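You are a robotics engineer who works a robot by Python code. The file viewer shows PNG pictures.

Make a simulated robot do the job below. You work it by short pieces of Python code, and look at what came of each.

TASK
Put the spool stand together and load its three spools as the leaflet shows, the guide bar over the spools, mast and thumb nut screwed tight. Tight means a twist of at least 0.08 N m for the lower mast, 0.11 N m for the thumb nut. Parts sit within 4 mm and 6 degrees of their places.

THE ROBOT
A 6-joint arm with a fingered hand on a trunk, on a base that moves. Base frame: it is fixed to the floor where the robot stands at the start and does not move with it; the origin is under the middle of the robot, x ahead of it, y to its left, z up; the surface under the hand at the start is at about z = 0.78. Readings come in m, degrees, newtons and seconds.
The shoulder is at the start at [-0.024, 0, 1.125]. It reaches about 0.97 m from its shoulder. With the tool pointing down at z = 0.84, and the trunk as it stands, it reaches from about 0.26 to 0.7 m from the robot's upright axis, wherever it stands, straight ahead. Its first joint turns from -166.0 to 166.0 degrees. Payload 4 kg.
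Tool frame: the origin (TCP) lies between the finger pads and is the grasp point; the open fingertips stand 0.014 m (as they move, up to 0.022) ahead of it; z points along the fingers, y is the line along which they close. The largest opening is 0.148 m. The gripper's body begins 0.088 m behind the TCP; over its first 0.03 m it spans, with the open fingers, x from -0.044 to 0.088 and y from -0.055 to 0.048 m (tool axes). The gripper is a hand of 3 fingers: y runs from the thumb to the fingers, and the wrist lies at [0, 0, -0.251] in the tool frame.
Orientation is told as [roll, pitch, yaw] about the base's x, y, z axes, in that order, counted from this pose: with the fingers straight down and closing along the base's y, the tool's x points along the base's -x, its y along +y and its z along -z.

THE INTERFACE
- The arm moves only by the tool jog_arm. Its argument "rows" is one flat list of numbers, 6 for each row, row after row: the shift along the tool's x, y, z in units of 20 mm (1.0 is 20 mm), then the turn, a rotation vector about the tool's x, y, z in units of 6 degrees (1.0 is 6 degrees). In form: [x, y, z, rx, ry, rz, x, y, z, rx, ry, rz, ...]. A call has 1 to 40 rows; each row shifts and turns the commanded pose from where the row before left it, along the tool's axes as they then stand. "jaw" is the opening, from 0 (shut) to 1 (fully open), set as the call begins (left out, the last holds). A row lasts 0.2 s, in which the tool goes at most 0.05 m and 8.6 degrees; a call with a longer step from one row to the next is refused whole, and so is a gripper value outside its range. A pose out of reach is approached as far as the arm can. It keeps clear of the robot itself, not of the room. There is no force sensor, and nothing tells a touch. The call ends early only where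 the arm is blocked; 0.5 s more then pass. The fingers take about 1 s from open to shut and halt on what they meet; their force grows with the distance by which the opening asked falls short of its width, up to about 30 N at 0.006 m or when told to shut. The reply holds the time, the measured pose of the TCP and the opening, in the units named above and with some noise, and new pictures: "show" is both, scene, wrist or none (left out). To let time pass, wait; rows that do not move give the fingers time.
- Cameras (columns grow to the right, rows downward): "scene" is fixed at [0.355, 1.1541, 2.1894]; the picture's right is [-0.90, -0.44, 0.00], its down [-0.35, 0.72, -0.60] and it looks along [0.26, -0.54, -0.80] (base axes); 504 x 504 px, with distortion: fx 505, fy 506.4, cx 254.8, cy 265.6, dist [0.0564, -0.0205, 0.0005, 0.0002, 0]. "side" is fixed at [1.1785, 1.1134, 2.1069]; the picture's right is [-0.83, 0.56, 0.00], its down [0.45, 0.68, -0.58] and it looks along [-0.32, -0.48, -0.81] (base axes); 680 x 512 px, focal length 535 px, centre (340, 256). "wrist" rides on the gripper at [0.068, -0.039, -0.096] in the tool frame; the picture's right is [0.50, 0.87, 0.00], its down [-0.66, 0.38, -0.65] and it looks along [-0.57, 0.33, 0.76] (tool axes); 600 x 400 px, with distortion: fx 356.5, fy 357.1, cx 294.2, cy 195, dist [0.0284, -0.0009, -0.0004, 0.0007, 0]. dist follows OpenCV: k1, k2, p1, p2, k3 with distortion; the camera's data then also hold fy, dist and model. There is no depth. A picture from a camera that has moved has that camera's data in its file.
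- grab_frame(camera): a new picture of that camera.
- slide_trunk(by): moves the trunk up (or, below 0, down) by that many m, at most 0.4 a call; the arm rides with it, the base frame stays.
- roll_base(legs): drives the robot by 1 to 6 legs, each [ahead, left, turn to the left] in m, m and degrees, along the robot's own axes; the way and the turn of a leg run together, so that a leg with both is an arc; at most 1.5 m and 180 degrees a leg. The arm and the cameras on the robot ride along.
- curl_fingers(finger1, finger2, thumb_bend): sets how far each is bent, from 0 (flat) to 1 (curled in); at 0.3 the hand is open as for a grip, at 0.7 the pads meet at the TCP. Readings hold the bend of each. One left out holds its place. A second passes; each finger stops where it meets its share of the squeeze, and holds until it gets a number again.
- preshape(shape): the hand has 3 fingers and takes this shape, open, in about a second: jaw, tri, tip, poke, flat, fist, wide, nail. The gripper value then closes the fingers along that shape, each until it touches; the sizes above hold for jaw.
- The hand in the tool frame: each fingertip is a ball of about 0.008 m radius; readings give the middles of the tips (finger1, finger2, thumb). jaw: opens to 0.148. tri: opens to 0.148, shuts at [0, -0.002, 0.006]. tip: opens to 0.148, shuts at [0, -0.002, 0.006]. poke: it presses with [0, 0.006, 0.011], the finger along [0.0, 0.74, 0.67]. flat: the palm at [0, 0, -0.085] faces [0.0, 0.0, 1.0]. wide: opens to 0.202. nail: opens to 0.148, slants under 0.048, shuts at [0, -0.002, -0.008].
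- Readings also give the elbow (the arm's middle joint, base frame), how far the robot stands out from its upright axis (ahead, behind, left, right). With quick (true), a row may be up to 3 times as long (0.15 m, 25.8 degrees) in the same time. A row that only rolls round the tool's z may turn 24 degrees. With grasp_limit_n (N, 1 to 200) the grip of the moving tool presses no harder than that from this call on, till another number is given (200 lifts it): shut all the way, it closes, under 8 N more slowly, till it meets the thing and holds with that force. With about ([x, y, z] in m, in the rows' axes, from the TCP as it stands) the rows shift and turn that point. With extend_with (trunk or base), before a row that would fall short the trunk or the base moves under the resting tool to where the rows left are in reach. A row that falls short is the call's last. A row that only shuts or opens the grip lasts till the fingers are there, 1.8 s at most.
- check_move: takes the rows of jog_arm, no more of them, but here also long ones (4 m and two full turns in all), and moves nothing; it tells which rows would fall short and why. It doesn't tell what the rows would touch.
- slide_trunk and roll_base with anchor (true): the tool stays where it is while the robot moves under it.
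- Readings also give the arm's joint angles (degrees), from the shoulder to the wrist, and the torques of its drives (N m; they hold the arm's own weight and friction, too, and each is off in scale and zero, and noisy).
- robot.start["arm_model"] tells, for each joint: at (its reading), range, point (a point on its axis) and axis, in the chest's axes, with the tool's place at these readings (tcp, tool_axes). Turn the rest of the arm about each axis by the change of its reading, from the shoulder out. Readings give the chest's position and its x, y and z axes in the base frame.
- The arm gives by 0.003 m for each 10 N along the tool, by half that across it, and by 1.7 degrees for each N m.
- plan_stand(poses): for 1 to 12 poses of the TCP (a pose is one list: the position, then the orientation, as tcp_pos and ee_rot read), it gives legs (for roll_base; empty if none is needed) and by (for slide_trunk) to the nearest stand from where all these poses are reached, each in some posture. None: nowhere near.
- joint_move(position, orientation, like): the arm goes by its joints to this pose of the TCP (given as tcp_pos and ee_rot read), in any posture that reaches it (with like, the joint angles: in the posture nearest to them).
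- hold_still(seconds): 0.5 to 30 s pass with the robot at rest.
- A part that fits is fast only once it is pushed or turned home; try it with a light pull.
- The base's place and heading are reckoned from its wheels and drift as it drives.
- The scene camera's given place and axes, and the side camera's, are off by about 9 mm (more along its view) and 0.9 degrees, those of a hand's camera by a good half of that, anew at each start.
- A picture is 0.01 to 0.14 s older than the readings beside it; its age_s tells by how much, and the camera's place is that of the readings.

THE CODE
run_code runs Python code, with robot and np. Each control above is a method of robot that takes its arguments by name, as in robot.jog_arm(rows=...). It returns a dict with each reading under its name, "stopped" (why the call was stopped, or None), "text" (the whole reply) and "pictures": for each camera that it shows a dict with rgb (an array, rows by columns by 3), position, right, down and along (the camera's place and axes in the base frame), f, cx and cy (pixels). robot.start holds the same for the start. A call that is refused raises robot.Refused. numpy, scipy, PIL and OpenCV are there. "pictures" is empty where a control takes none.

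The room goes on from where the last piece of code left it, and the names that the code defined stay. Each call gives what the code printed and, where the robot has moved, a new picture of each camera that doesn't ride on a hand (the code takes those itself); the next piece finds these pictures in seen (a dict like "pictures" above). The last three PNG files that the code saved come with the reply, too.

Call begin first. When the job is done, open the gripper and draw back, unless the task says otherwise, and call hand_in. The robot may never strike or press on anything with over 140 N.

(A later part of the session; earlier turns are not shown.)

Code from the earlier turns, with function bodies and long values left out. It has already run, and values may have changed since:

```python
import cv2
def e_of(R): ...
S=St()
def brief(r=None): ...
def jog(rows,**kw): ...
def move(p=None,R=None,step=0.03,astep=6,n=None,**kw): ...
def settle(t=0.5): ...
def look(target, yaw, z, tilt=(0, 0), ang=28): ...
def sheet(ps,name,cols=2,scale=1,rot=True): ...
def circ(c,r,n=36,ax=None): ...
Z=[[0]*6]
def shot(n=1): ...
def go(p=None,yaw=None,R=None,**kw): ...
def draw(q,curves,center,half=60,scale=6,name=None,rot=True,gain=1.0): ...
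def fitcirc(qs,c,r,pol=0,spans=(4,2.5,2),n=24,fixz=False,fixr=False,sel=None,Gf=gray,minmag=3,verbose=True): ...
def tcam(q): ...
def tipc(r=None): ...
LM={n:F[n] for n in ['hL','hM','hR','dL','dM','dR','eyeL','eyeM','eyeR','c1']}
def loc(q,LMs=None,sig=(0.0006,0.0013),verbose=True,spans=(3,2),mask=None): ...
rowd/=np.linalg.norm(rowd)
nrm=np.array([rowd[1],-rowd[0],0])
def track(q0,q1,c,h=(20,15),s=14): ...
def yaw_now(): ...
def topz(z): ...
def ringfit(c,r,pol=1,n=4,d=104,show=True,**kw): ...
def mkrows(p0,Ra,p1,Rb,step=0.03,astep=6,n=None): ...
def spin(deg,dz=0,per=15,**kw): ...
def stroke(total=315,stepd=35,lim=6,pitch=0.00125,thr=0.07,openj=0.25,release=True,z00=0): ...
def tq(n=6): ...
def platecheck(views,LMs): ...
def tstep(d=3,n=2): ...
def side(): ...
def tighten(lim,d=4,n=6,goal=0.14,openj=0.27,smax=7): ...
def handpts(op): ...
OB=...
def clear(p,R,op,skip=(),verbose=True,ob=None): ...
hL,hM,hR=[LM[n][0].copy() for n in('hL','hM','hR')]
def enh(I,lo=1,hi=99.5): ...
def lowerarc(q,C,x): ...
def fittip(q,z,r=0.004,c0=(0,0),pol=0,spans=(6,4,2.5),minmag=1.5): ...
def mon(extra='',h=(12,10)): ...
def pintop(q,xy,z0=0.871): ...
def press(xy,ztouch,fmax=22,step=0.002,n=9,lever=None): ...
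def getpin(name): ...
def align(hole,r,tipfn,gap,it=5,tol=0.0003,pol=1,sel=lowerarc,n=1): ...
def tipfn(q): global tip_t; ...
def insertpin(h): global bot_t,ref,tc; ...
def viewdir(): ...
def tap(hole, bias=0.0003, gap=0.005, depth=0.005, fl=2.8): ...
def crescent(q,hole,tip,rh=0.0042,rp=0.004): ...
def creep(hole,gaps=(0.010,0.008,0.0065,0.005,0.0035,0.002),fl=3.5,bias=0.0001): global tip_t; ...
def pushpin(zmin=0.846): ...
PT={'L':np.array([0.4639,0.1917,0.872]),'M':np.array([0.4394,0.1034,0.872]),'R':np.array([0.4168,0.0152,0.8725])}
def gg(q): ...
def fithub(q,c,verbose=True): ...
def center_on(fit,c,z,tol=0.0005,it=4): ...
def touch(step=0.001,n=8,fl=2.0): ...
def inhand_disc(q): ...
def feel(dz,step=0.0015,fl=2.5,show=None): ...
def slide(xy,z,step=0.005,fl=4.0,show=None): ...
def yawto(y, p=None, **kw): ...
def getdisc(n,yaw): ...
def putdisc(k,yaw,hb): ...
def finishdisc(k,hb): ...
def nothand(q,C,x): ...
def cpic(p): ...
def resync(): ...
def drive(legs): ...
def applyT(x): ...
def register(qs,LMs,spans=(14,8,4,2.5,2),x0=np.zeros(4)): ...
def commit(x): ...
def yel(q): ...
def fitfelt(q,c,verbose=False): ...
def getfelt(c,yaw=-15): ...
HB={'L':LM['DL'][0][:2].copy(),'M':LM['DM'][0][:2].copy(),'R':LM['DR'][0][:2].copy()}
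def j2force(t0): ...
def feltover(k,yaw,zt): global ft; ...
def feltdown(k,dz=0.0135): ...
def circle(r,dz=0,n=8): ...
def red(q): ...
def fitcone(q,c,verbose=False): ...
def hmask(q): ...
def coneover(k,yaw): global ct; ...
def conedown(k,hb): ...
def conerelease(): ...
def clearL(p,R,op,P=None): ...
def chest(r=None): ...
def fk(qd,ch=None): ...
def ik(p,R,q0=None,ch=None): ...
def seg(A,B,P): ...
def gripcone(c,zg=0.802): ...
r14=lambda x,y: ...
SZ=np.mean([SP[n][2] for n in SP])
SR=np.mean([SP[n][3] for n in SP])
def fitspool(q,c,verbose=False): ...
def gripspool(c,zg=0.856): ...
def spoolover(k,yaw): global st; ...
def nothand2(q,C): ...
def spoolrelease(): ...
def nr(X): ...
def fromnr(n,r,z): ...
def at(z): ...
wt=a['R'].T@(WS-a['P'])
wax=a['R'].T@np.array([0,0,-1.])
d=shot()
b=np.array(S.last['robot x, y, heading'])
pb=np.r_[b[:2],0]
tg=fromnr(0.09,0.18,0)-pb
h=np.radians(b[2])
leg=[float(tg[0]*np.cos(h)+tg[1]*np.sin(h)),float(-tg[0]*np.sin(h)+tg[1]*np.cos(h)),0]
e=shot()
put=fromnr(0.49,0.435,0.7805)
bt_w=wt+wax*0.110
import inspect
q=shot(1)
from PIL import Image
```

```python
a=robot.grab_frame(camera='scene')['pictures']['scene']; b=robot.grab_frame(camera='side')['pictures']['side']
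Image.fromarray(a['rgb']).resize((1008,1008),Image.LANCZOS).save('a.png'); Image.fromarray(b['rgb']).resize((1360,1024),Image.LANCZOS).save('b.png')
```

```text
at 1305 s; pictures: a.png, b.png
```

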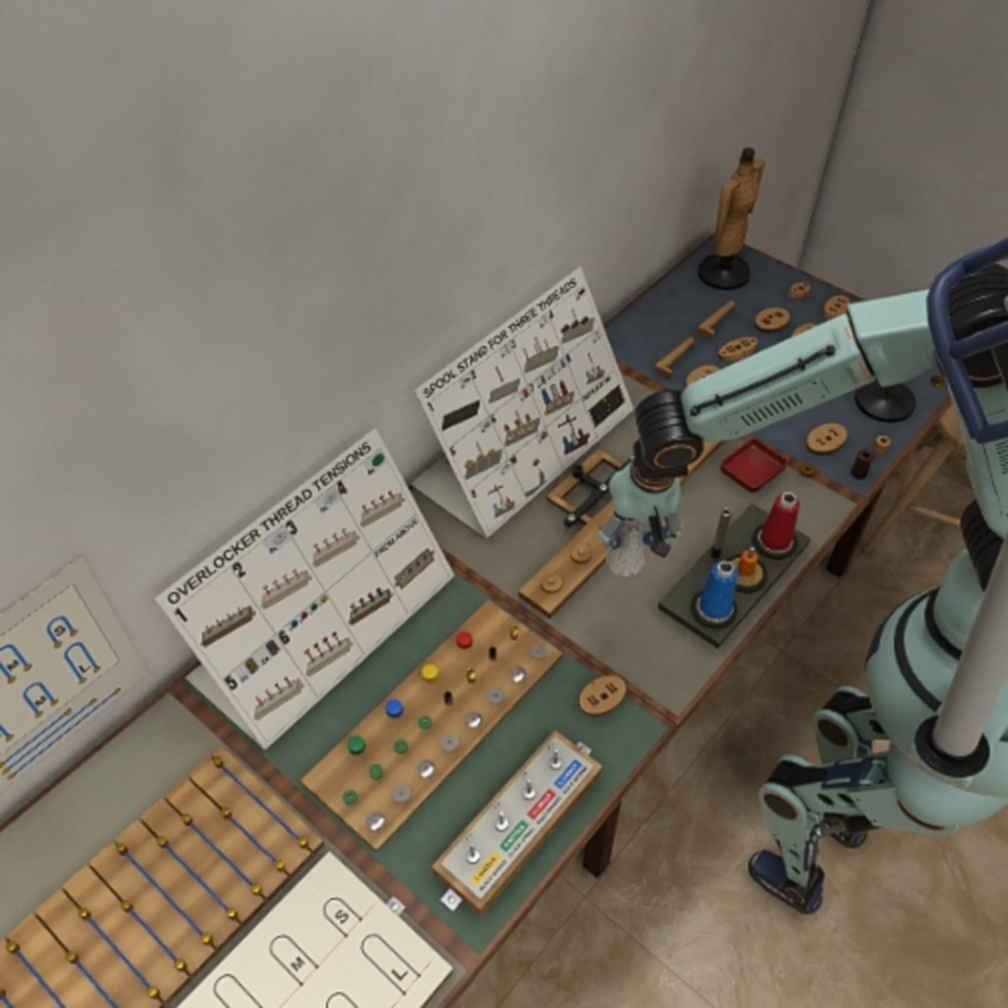

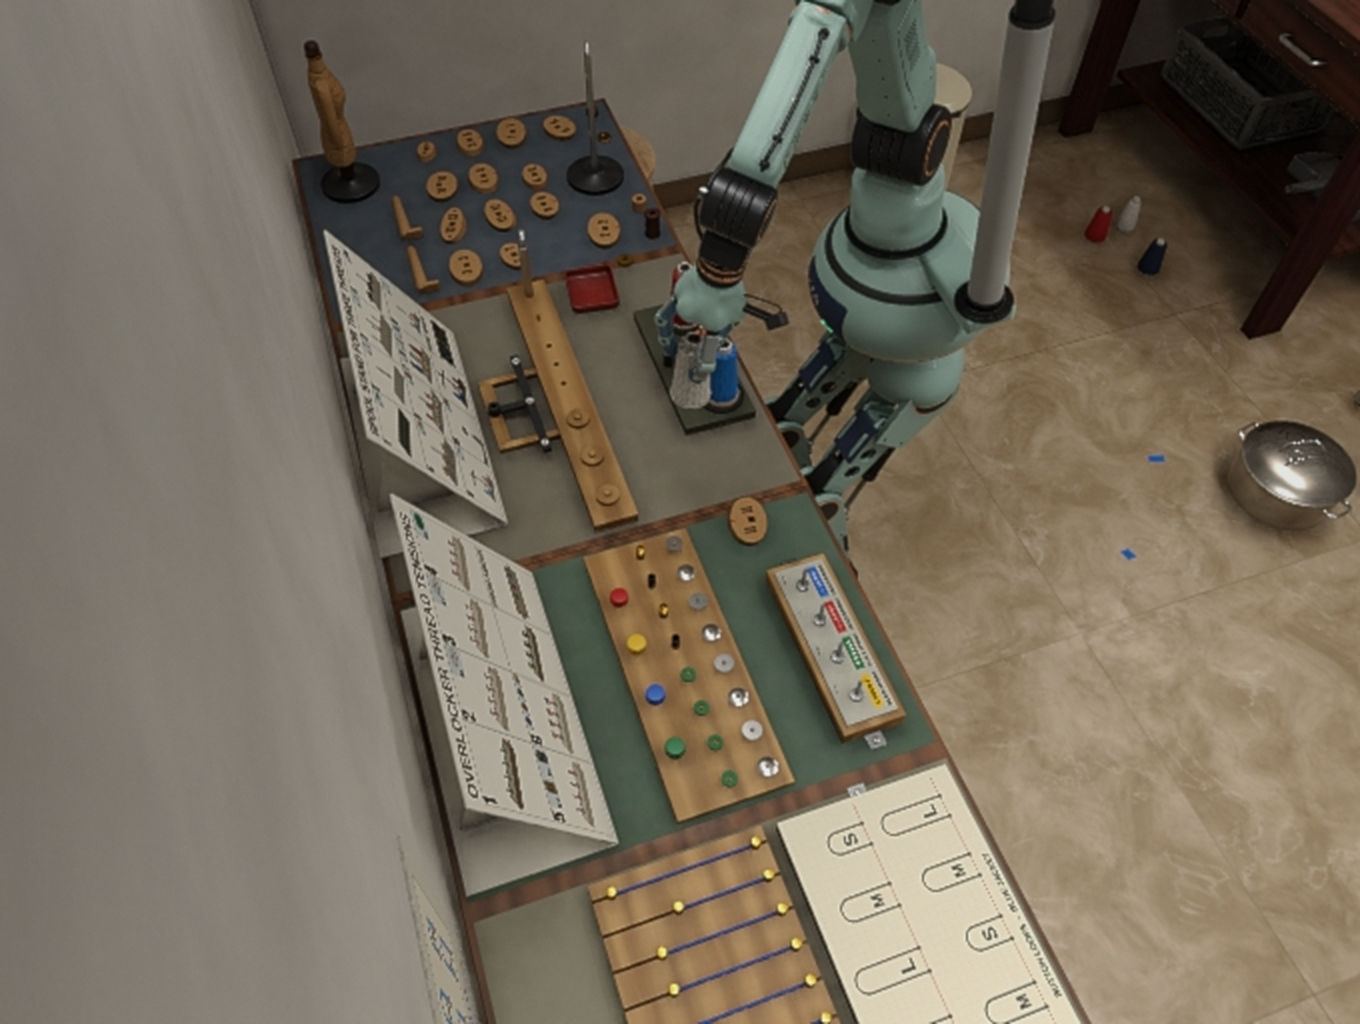

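```python
print(S.p+S.R@bt_w, S.R@wax)
move(S.p-[0,0,0.185],step=0.015); settle(); q=shot(2); brief()
print(q['P']+q['R']@bt_w,q['R']@wax)
draw(q,[q['P']+circ(wt,SR,ax=wax)@q['R'].T,q['P']+circ(bt_w,0.0285,ax=wax)@q['R'].T,circ(put,0.0285)],(300,200),(300,200),2,'w.png')
```

```text
[0.587  0.2911 0.9805] [-0.0004 -0.0002 -1.    ]
t 1308.2 p [0.5856, 0.2911, 0.8736] e [8.0, -7.2, -86.1] op 0.0408 q [-37.1, 32.2, 0.0, 110.8, -29.9, 28.5, 42.7] stop None
[0.5865 0.2899 0.7958] [-0.0017 -0.0005 -1.    ]
at 1308 s; pictures: scene, side, w.png
```

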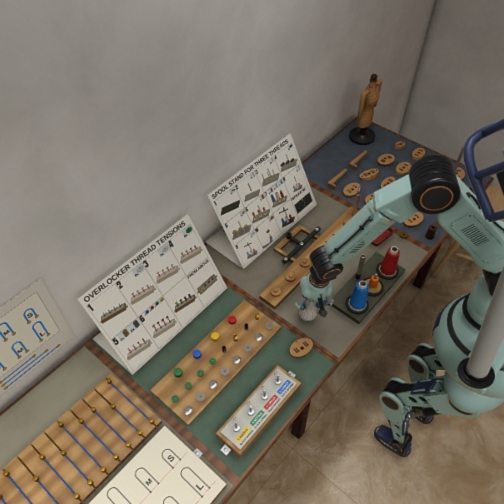

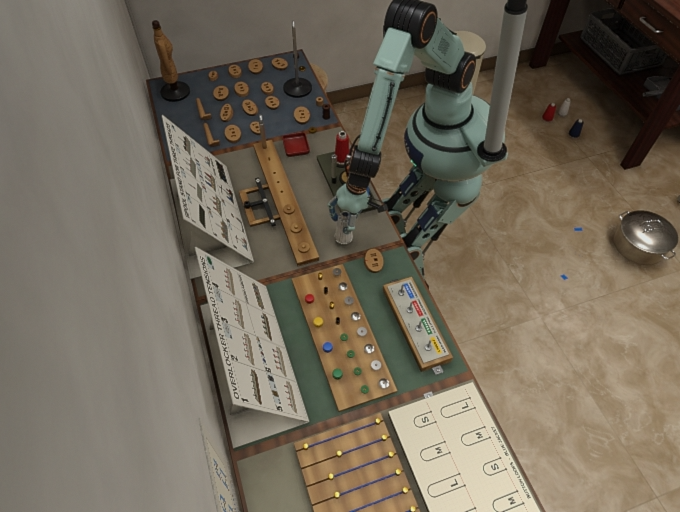

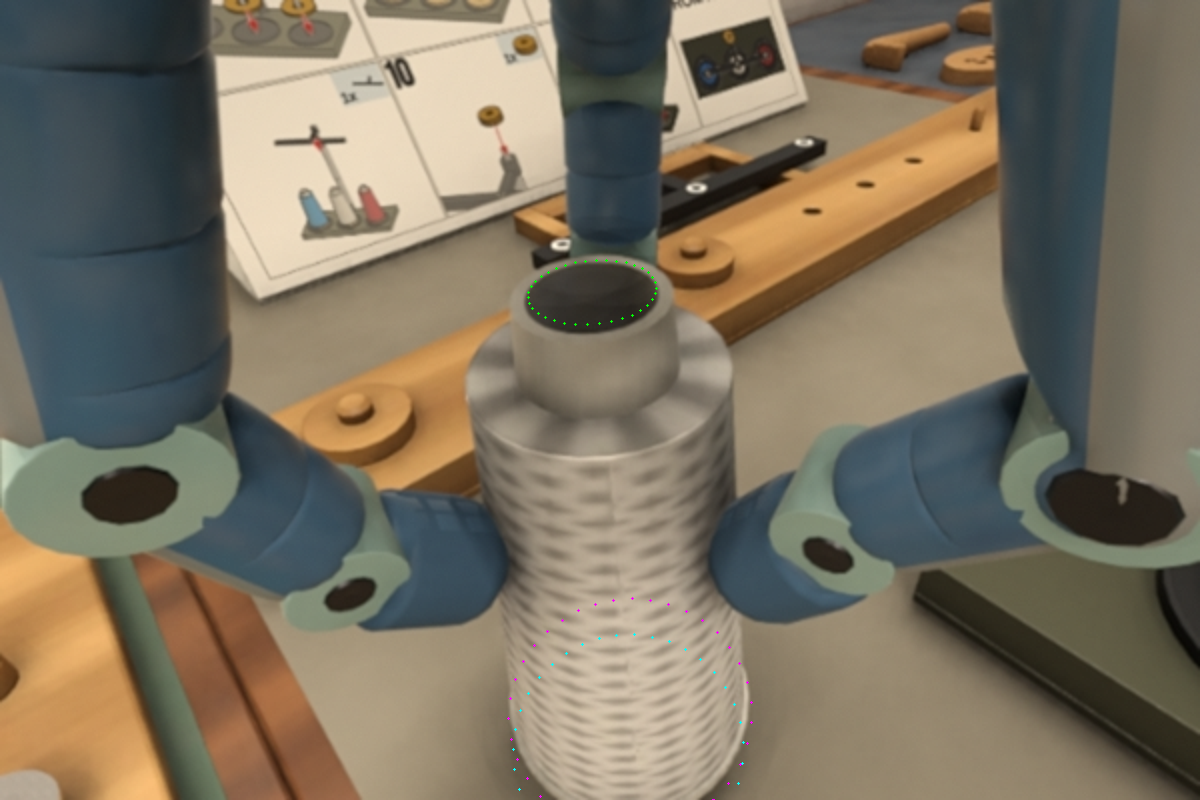

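```python
sh=[]
ok=feel(0.024,step=0.0015,fl=2.5,show=sh)
q=sh[-1]; print(ok,q['P']+q['R']@bt_w,S.last['fingertips'])
sheet([draw(j,[j['P']+circ(wt,SR,ax=wax)@j['R'].T,j['P']+circ(bt_w,0.0285,ax=wax)@j['R'].T],(294,150),(120,150),2) for j in (sh[0],sh[-2],sh[-1])],'w.png',cols=3)
```

```text
feel [(0.8723, -0.3), (0.8694, -0.3), (0.8685, -1.3), (0.8673, 0.3), (0.8662, -0.3), (0.8647, -0.3), (0.8648, 0.9), (0.8615, -0.7), (0.8604, -1.4), (0.859, 1.7), (0.8586, 2.8)]
False [0.5877 0.2915 0.7811] [[0.0241, 0.0143, 0.0059], [-0.0237, 0.0131, 0.0058], [-0.0001, -0.0265, 0.0052]]
at 1315 s; pictures: scene, side, w.png
```

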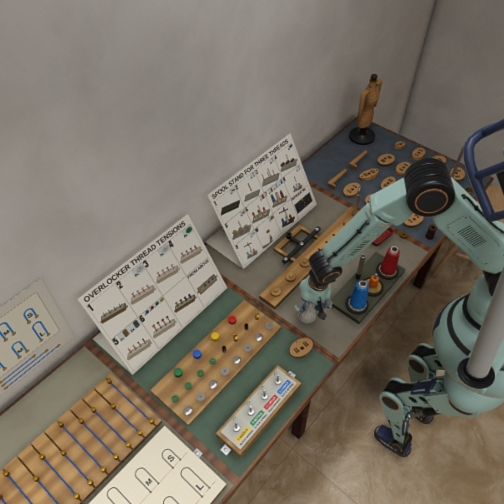

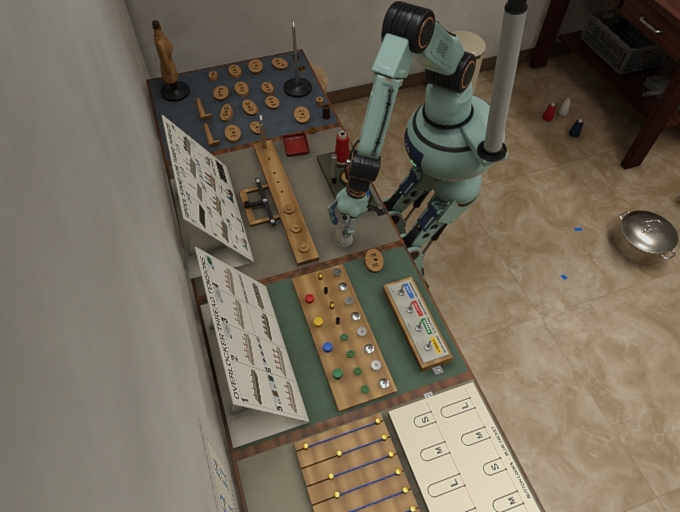

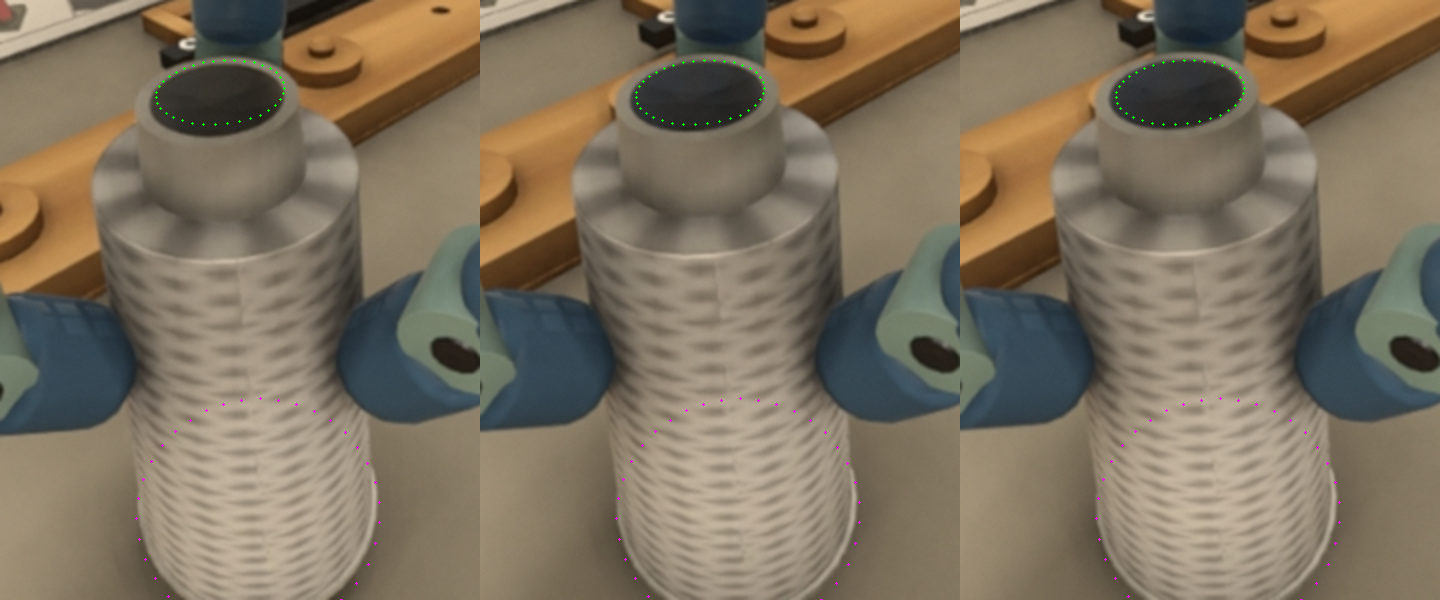

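```python
jog(Z*4,jaw=0.46); settle(); a=shot(2); h=fitspool(a,np.r_[put[:2],SZ],True)
move(S.p+[0,0,0.07],step=0.012); settle(); b=shot(2); h2=fitspool(b,h,True)
sheet([draw(j,[circ(h,SR)],(300,200),(300,200),1) for j in (a,b)],'w.png',cols=2); brief()
```

```text
circle [0.589  0.29   0.8906 0.0091] rms px 0.38 n 36
  circle [0.5883 0.2908 0.8906 0.0091] rms px 0.15 n 36
t 1319.2 p [0.5869, 0.2934, 0.9251] e [8.1, -7.2, -86.2] op 0.0675 q [-37.7, 26.1, 0.0, 110.1, -25.0, 34.7, 37.6] stop None
at 1319 s; pictures: scene, side, w.png
```

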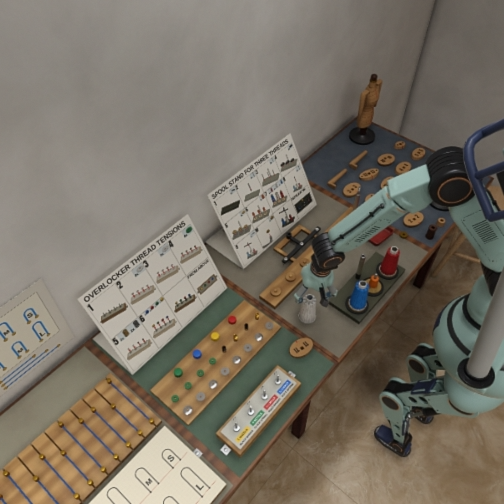

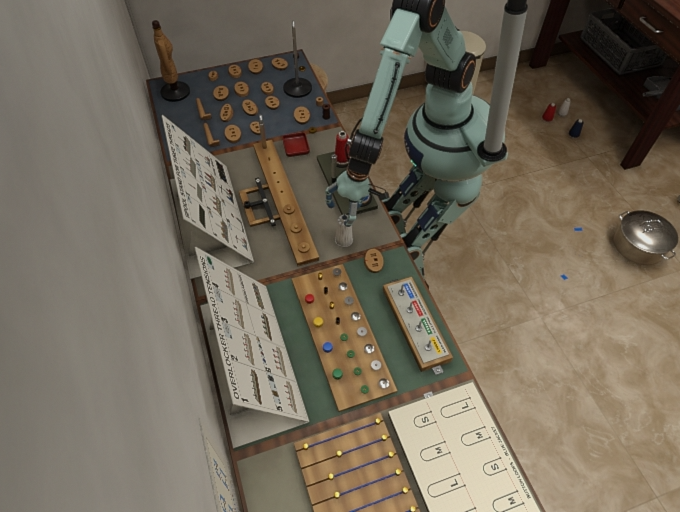

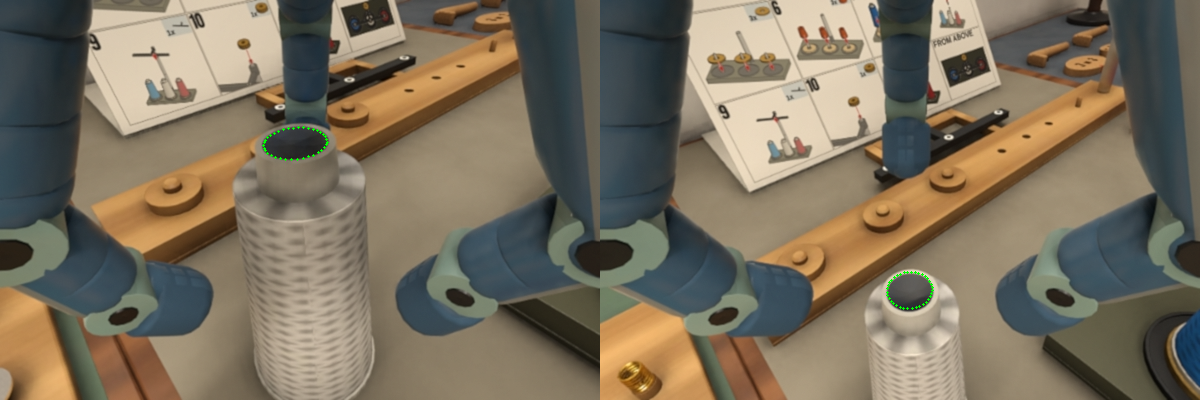

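```python
wsp=h2.copy(); OB['white']=(wsp[:2],0.03,0.02,0.78,0.891)
go(np.r_[S.p[:2],1.04],yaw=-86,step=0.02); jog(Z*3,jaw=1.0)
qs=[]
for yaw in(-86,-30,30):
    p,R=look(np.r_[0.45,0.10,0.85],yaw,1.04,ang=30); print(p,ik(p,R)[0].round())
    yawto(yaw,p,step=0.03); settle(); qs.append(shot(2))
x,qq=register(qs,LM)
sheet([draw(j,[circ(c,r) for c,r,_ in LM.values()],(300,200),(300,200),1) for j in qq],'w.png',cols=2)
```

```text
[0.4014 0.1705 1.0397] [-22. -10.   0. 137.  -4.  46.   4.]
[0.3644 0.0991 1.0397] [ -5. -16.   0. 142.  -1.  46. -70.]
[0.4079 0.0254 1.0397] [   7.   -6.    0.  132.    1.   47. -144.]
reg mm [17.5 20.  -0.3] deg 14.71 rms 0.56 [(0, 'eyeL'), (0, 'DM'), (0, 'FM'), (1, 'eyeL'), (1, 'DM'), (1, 'FM'), (2, 'DM'), (2, 'FM')]
at 1330 s; pictures: scene, side, w.png
```

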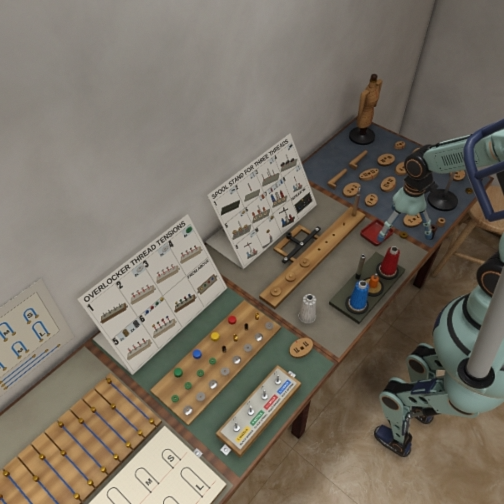

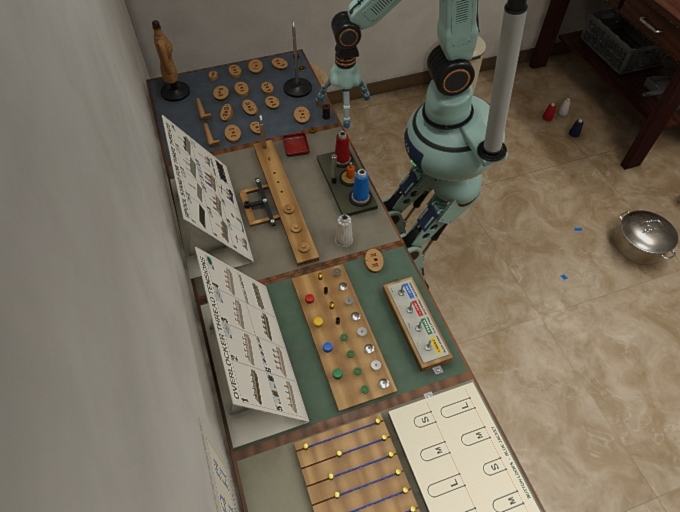

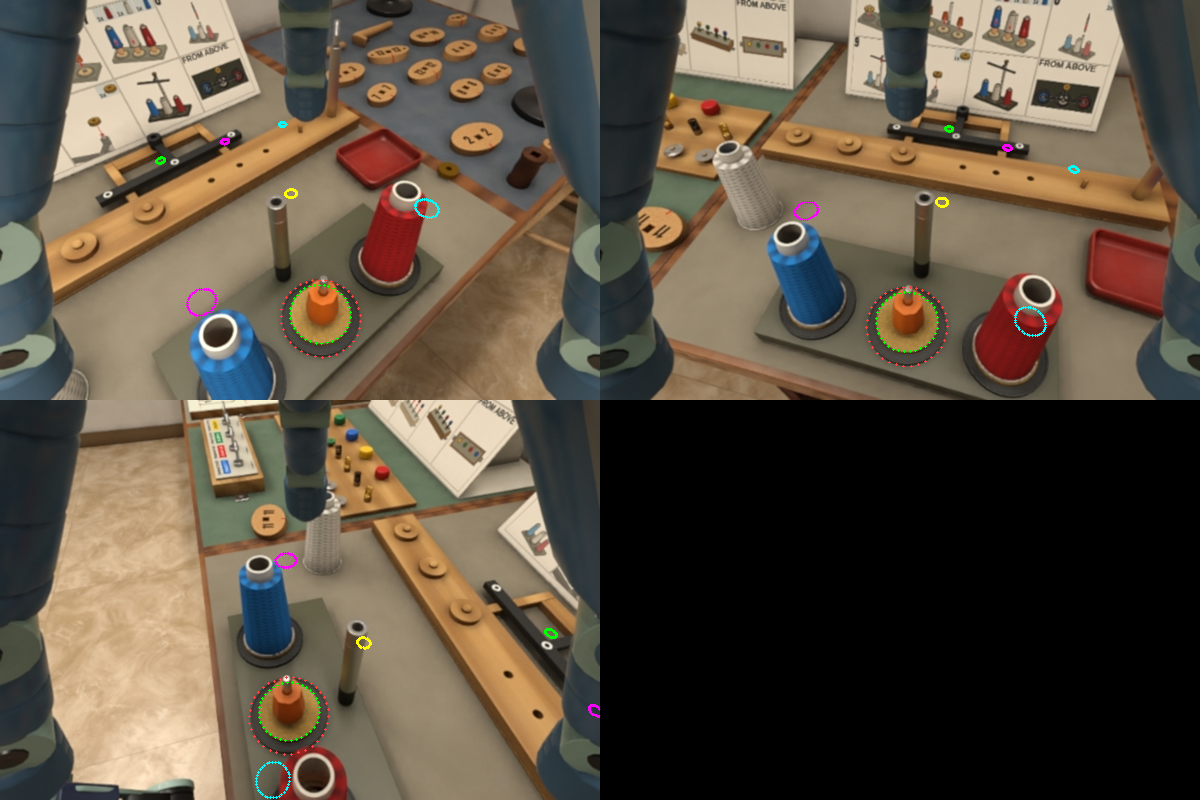

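```python
src=inspect.getsource(register).replace('(r<0.01 and sp>4)','(r<0.009 and sp>4)')
exec(src)
x,qq=register(qs,LM)
sheet([draw(j,[circ(c,r) for c,r,_ in LM.values()],(300,200),(300,200),1) for j in qq],'w.png',cols=2)
```

```text
reg mm [6.6 1.4 1. ] deg -0.14 rms 0.45 [(0, 'eyeL'), (0, 'eyeM'), (0, 'eyeR'), (0, 'mast'), (0, 'DM'), (0, 'FM'), (0, 'TR'), (1, 'eyeL'), (1, 'eyeM'), (1, 'eyeR'), (1, 'mast'), (1, 'DM'), (1, 'FM'), (1, 'TL'), (1, 'TR'), (2, 'eyeL'), (2, 'eyeM'), (2, 'mast'), (2, 'DM'), (2, 'FM'), (2, 'TL'), (2, 'TR')]
at 1330 s; pictures: w.png
```

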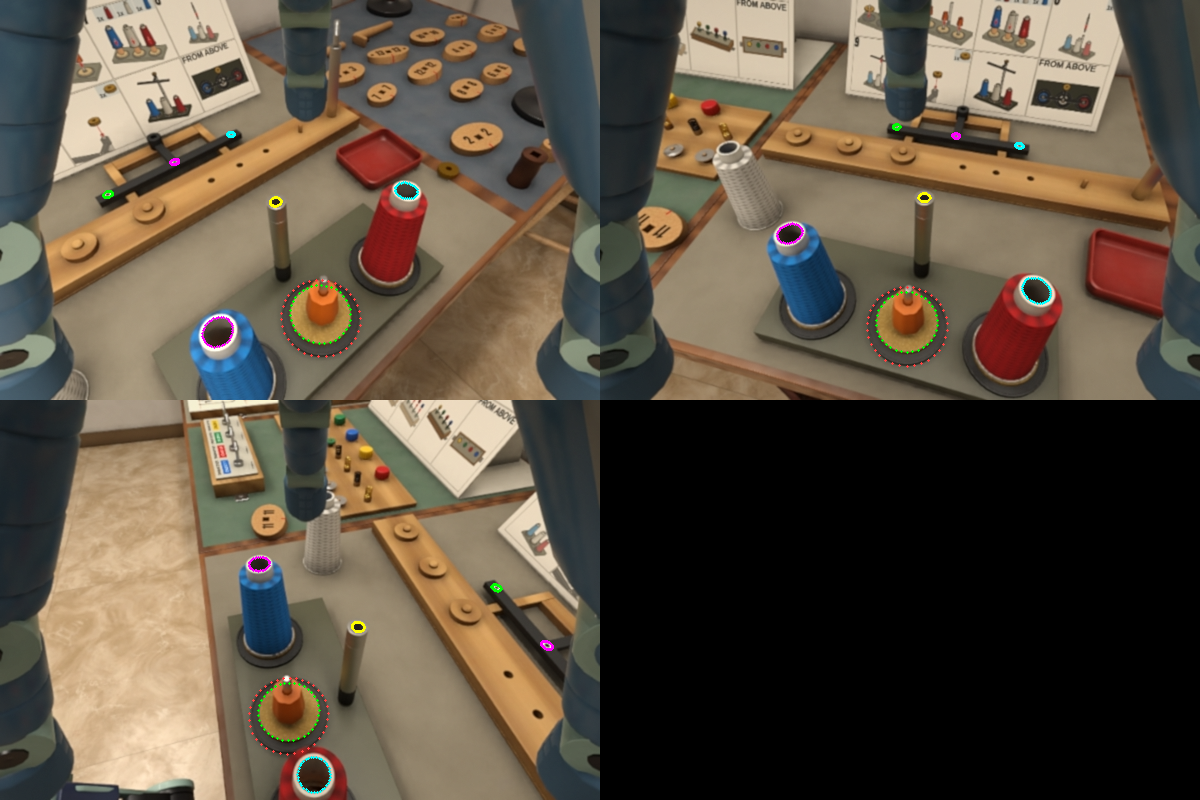

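```python
commit(x); dR,t=applyT(x); wsp=dR@wsp+t; OB['white']=(wsp[:2],0.03,0.02,0.78,0.891); print(wsp)
resync()
for yaw in(-105,-95,-85,5,15,25):
    print(yaw,end=''); clear(np.r_[HB['M'],0.884],yaw,0.062,['pinM'])
jog(Z*2,jaw=0.44)
yawto(15,np.r_[wsp[:2],1.03],step=0.03); go(np.r_[wsp[:2],0.925],step=0.015); settle(); q=shot(2); h=fitspool(q,np.r_[wsp[:2],SZ],True); brief()
draw(q,[circ(h,SR)],(300,200),(300,200),1,'w.png')
```

```text
[0.5955 0.292  0.8916]
-105  clear mm {'mast': 35, 'red': 20, 'blue': 20}
-95  clear mm {'mast': 28, 'red': 29, 'blue': 12}
-85  clear mm {'mast': 19, 'pinL': 39, 'red': 38, 'blue': 7}
5  clear mm {'mast': 27, 'red': 12, 'blue': 29}
15  clear mm {'mast': 35, 'red': 20, 'blue': 20}
25  clear mm {'mast': 28, 'red': 29, 'blue': 12}
  circle [0.5957 0.2922 0.8906 0.0091] rms px 0.18 n 36
t 1337.8 p [0.5889, 0.2938, 0.9227] e [0.0, 0.3, 15.5] op 0.0654 q [-33.0, 28.7, 0.0, 104.0, -6.1, 41.5, -83.7] stop None
at 1338 s; pictures: scene, side, w.png
```

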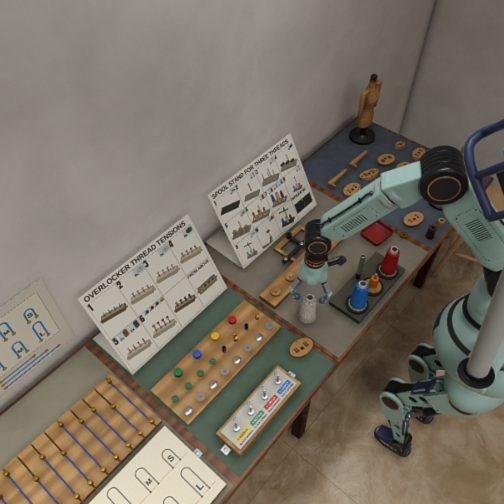

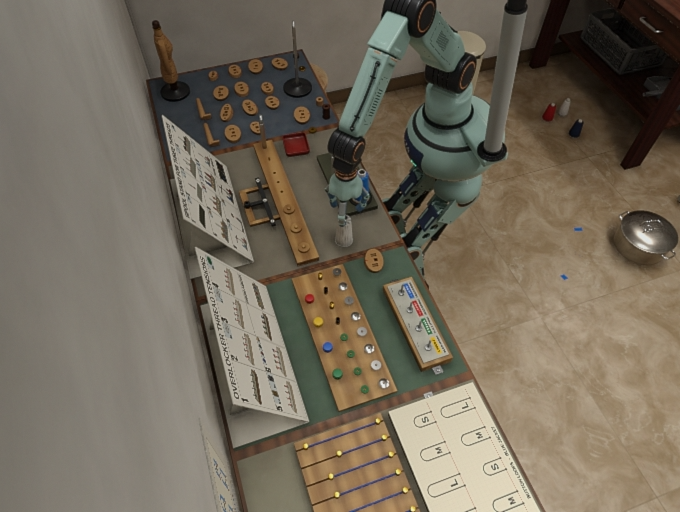

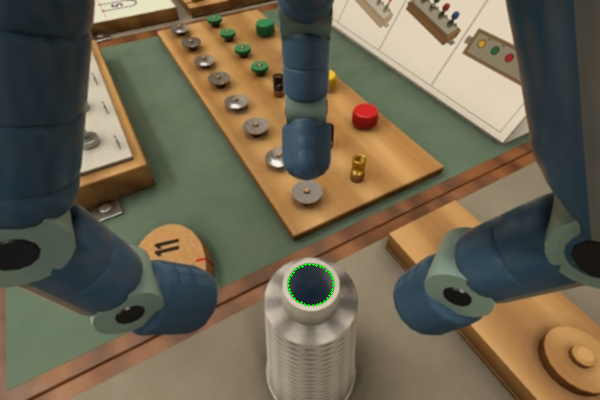

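```python
st=gripspool(h[:2])
```

```text
circle [0.5958 0.2922 0.8906 0.0091] rms px 0.18 n 36
 bore 50.0 205.865
 err [-1.1  1.  -0.5]
 err [-1.1  1.  -0.4]
 err [-1.  -0.3  1.4]
 err [-1.  -0.2 -0.3]
 bore 47.0 186.19
z 0.8579863824142263 off [ -0.1   1.6 -32.6]
 bore 50.83 153.865
0.0394 [[0.0237, 0.015, 0.006], [-0.0225, 0.0134, 0.0042], [0.0003, -0.027, 0.0066]]
0.0394 [[0.0237, 0.015, 0.006], [-0.0225, 0.0134, 0.0042], [0.0003, -0.027, 0.0066]]
  circle [-0.      0.0017 -0.0327  0.0091] rms px 0.73 n 27
at 1349 s; pictures: scene, side, w.png
```

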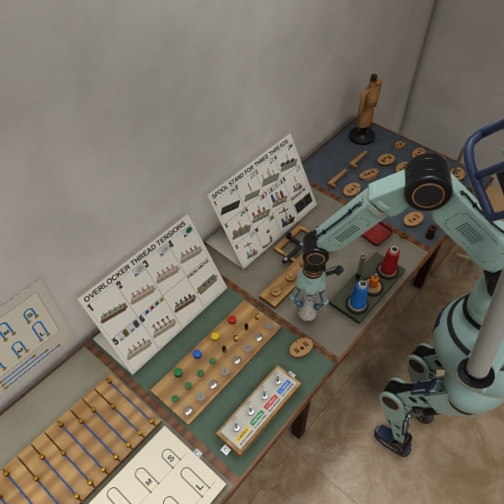

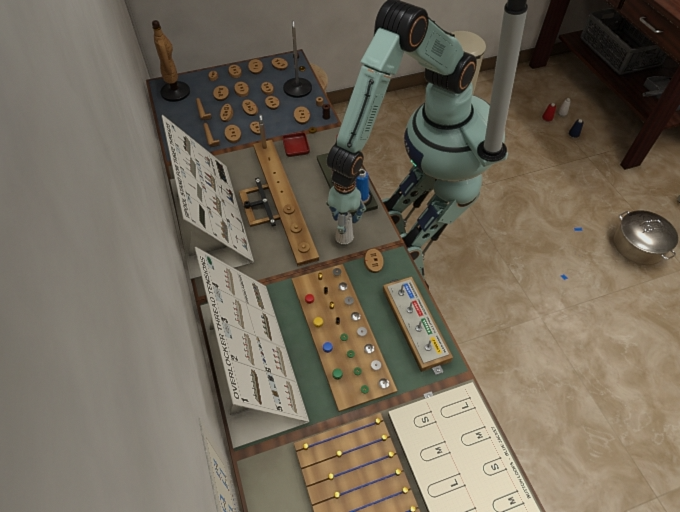

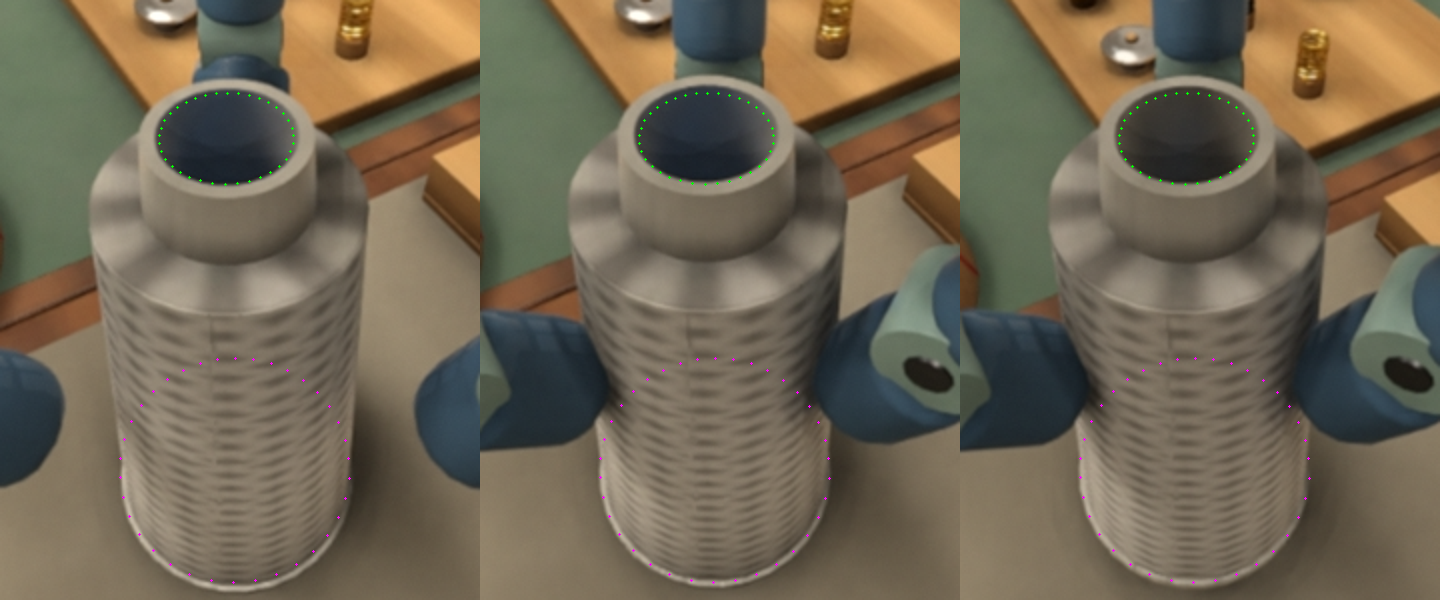

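```python
OB.pop('white')
settle(); q=shot(2); st=fitcirc([tcam(q)],np.r_[0,0.001,-0.0345],SR,pol=1,spans=(8,6,4,2.5),n=36,fixr=True,minmag=4)[:3]
ok=spoolover('M',15); print(ok); brief()
```

```text
circle [ 0.0038 -0.0008 -0.0375  0.0091] rms px 0.16 n 36
  clear mm {'mast': 35, 'red': 20, 'blue': 20}
  no landmarks
  circle [ 0.0035  0.0004 -0.0375  0.0091] rms px 0.18 n 36
  circle [0.0003 0.0007 0.0715 0.0285] rms px 0.49 n 21
  loc ['TL'] [ 0.08 -0.62 -0.82] [-0.02  0.   -0.  ] rms 0.1
 err mm [-1.43 -0.88  0.76]
  loc ['TL'] [ 0.8  -0.4  -0.13] [-0.01 -0.   -0.01] rms 0.1
 err mm [0.28 0.28 0.01]
 slide [(0.948, 0.0, -0.4, -0.1), (0.9363, 0.0, -0.1, -0.1), (0.92, -5.7, -0.0, -0.0), (0.9064, -4.5, -0.1, -0.1), (0.8935, -4.1, -0.6, -0.0)]
 feel [(0.8872, 0.5), (0.887, 2.3), (0.8858, -0.7), (0.8843, 0.3), (0.8845, 2.5), (0.884, 3.7)]
bottom z 0.9558787688766415
True
t 1370.1 p [0.4373, 0.1028, 0.884] e [0.1, 0.4, 15.6] op 0.0405 q [-7.6, 16.9, 0.0, 137.6, -3.3, 18.3, -110.4] stop None
at 1370 s; pictures: scene, side, w.png
```

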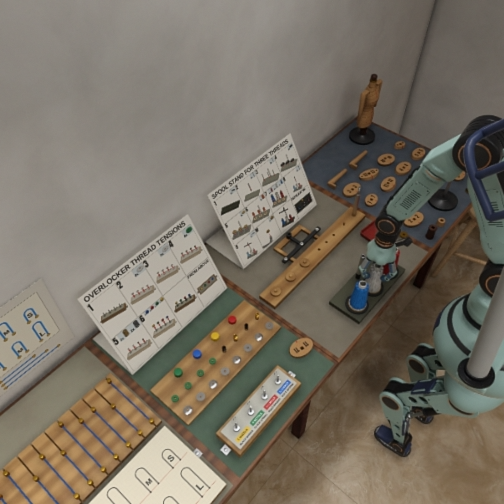

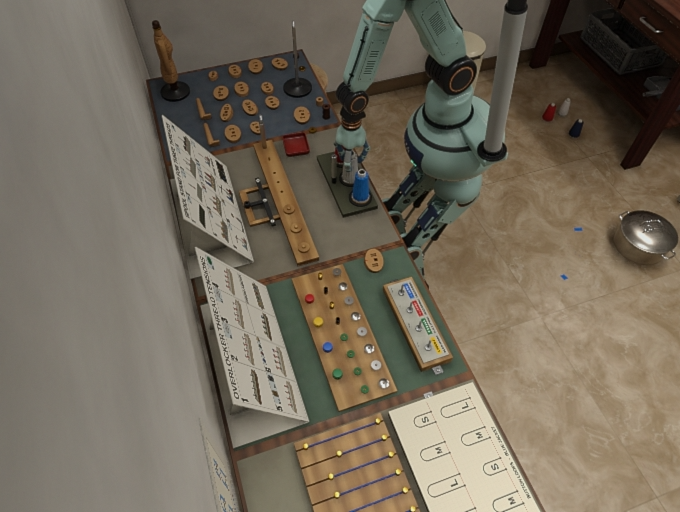

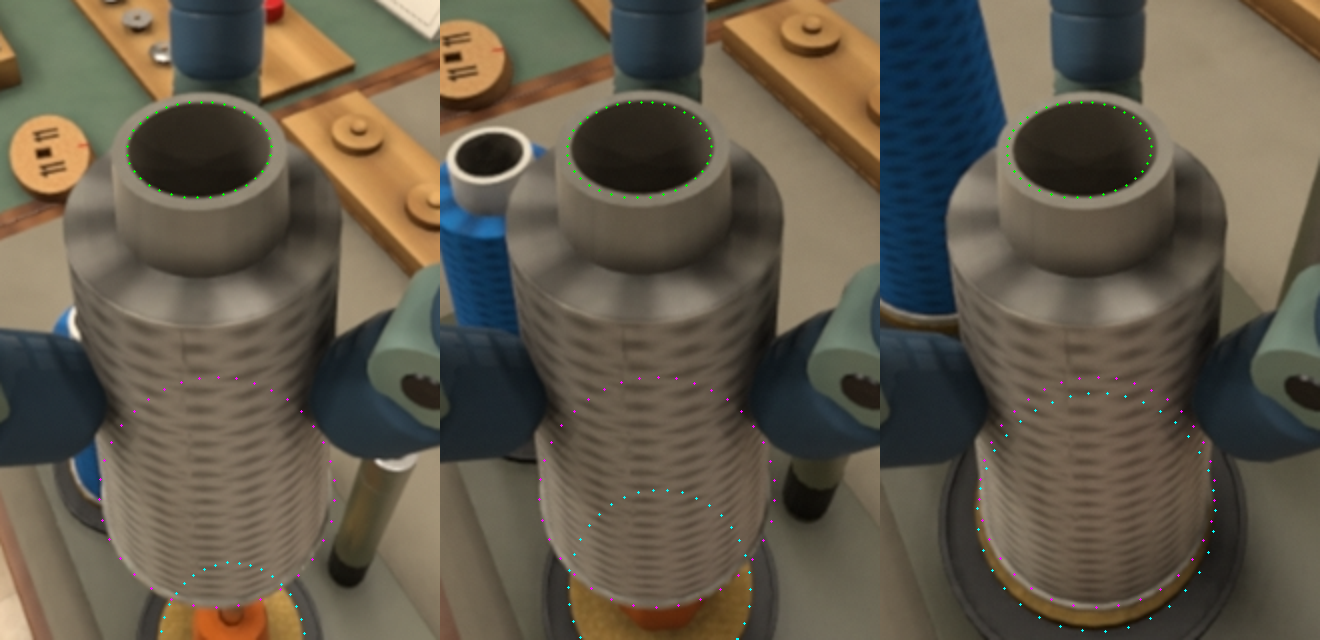

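```python
sh=[]; feel(0.003,step=0.001,fl=2.5,show=sh)
for k in('FM','DM'): 
    globals()['old'+k]=LM.pop(k)
q=spoolrelease(); OB['white']=(HB['M'],0.03,0.02,0.808,0.919)
jog(Z*2,jaw=1.0)
qs=[]
for yaw in(30,-30,-86):
    p,R=look(np.r_[0.445,0.10,0.86],yaw,1.03,ang=32)
    yawto(yaw,p,step=0.03); settle(); qs.append(loc(shot(2)))
tm=fitcirc(qs,np.r_[HB['M'],0.919],SR,pol=1,spans=(8,5,3,2),n=36); print('white top off',((tm[:2]-hM[:2])*1000).round(1))
sheet([draw(j,[circ(tm[:3],tm[3]),circ(oldFM[0],0.029),circ(oldDM[0],oldDM[1])],np.r_[HB['M'],0.86],(150,110),2) for j in qs],'w.png',cols=2)
```

```text
feel [(0.8821, 3.7)]
  loc ['mast', 'TL'] [ 0.02 -0.31 -0.97] [-0.07 -0.01  0.02] rms 1.01
  loc ['mast', 'TR'] [0.54 0.28 0.06] [ 0.01 -0.01 -0.03] rms 0.32
  loc ['mast', 'TR'] [0.31 0.25 0.19] [ 0.01 -0.02  0.  ] rms 0.24
  loc ['mast', 'TR'] [-0.36  0.58 -0.11] [ 0.01  0.01 -0.  ] rms 0.19
  circle [0.4421 0.1037 0.919  0.0091] rms px 0.11 n 108
white top off [2.5 1. ]
at 1384 s; pictures: scene, side, w.png
```

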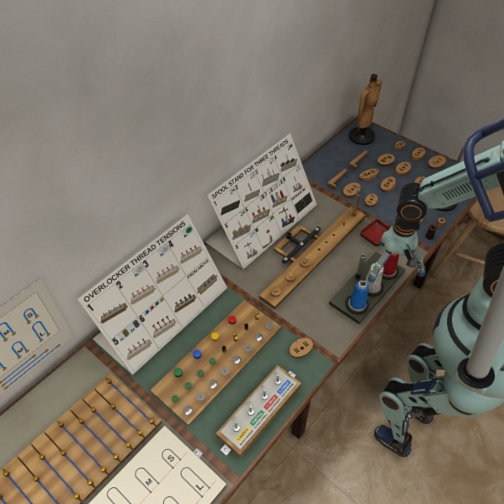

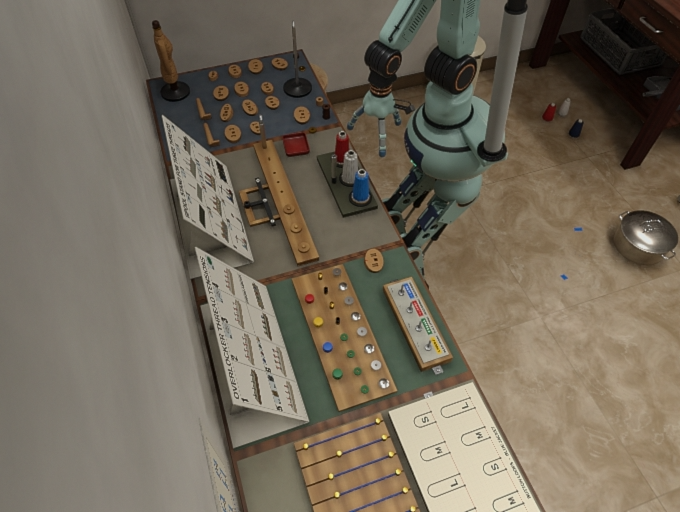

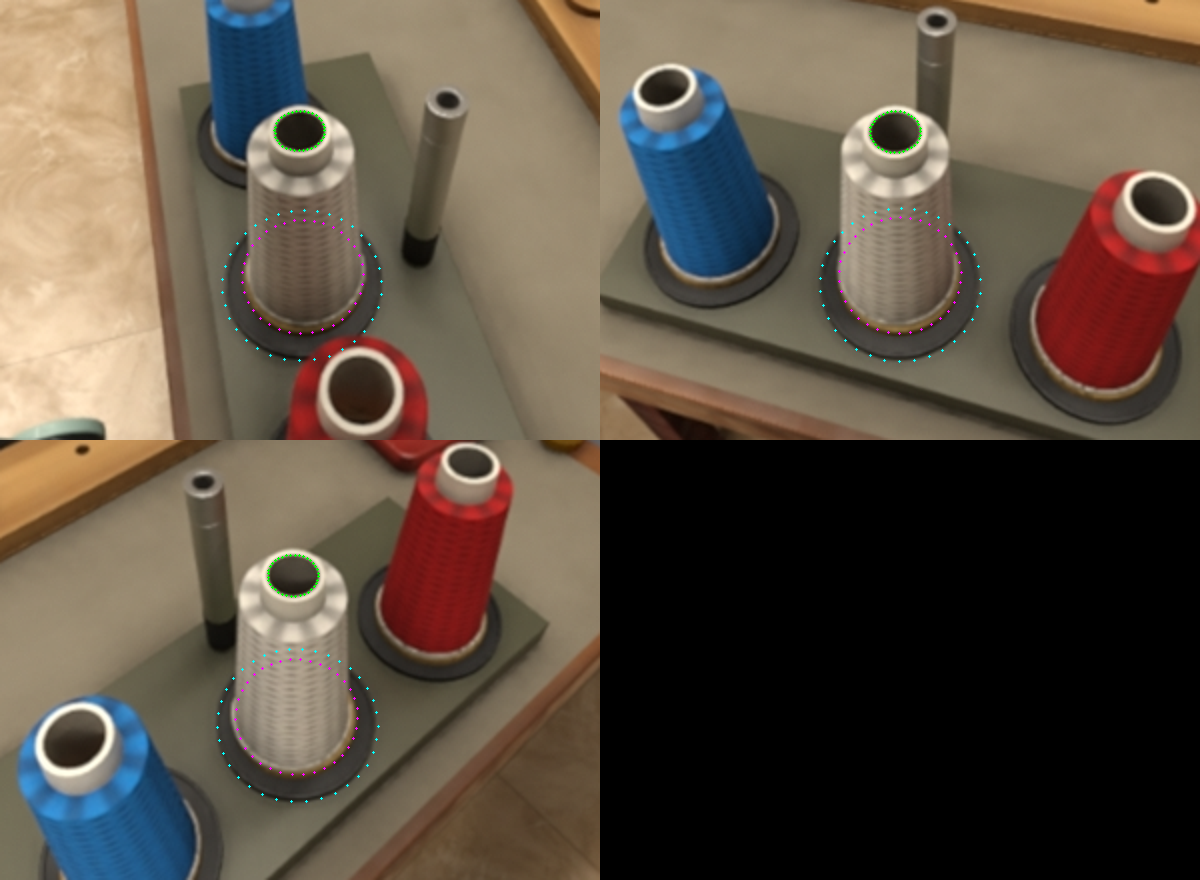

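```python
def near(q,C,x):
    d=C[:,:2]-x[:2]; v=np.array(q['position'][:2])-x[:2]; v/=np.linalg.norm(v); return (d@v)/np.linalg.norm(d,axis=1)>0.1
def blue(q): return cv2.GaussianBlur(q['rgb'][...,2].astype(np.float32),(0,0),0.7).astype(float)
f=fitcirc(qs,np.r_[tm[:2],0.8095],0.028,pol=-1,spans=(3,2,2),n=48,fixz=True,sel=near,Gf=blue); print('foot off',((f[:2]-hM[:2])*1000).round(1))
d=fitcirc(qs,oldDM[0],oldDM[1],pol=1,spans=(3,2,2),n=48,fixz=True,fixr=True,sel=near); print('disc off',((d[:2]-hM[:2])*1000).round(1))
m=fitcirc(qs,LM['mast'][0],0.0046,pol=1,spans=(3,2,2),n=24); print(m[:3]-LM['mast'][0])
for k,hh in(('TL',hL),('TR',hR)):
    c=fitcirc(qs[1:],LM[k][0],SR,pol=1,spans=(6,3,2),n=36,fixr=True); print(k,((c[:2]-hh[:2])*1000).round(1),c[2])
print(PT,HB)
sheet([draw(j,[circ(f[:3],f[3]),circ(d[:3],d[3])],np.r_[HB['M'],0.81],(50,45),5,gain=1.3) for j in qs],'w.png',cols=3)
```

```text
circle [0.4422 0.1038 0.8095 0.0284] rms px 0.38 n 66
foot off [2.6 1.1]
  circle [0.44   0.1029 0.8027 0.0386] rms px 0.4 n 65
disc off [0.4 0.2]
  circle [0.4964 0.0875 0.921  0.0042] rms px 0.13 n 72
[-0.0002  0.      0.0002]
  circle [0.4621 0.1917 0.9194 0.0091] rms px 0.17 n 72
TL [-1.6  0.2] 0.9194035074233036
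  circle [0.4142 0.015  0.919  0.0091] rms px 0.15 n 72
TR [-1.3  1.2] 0.9189533652088359
{'L': array([0.4639, 0.1917, 0.872 ]), 'M': array([0.4394, 0.1034, 0.872 ]), 'R': array([0.4168, 0.0152, 0.8725])} {'L': array([0.463 , 0.1923]), 'M': array([0.4394, 0.1025]), 'R': array([0.4147, 0.0142])}
at 1384 s; pictures: w.png
```

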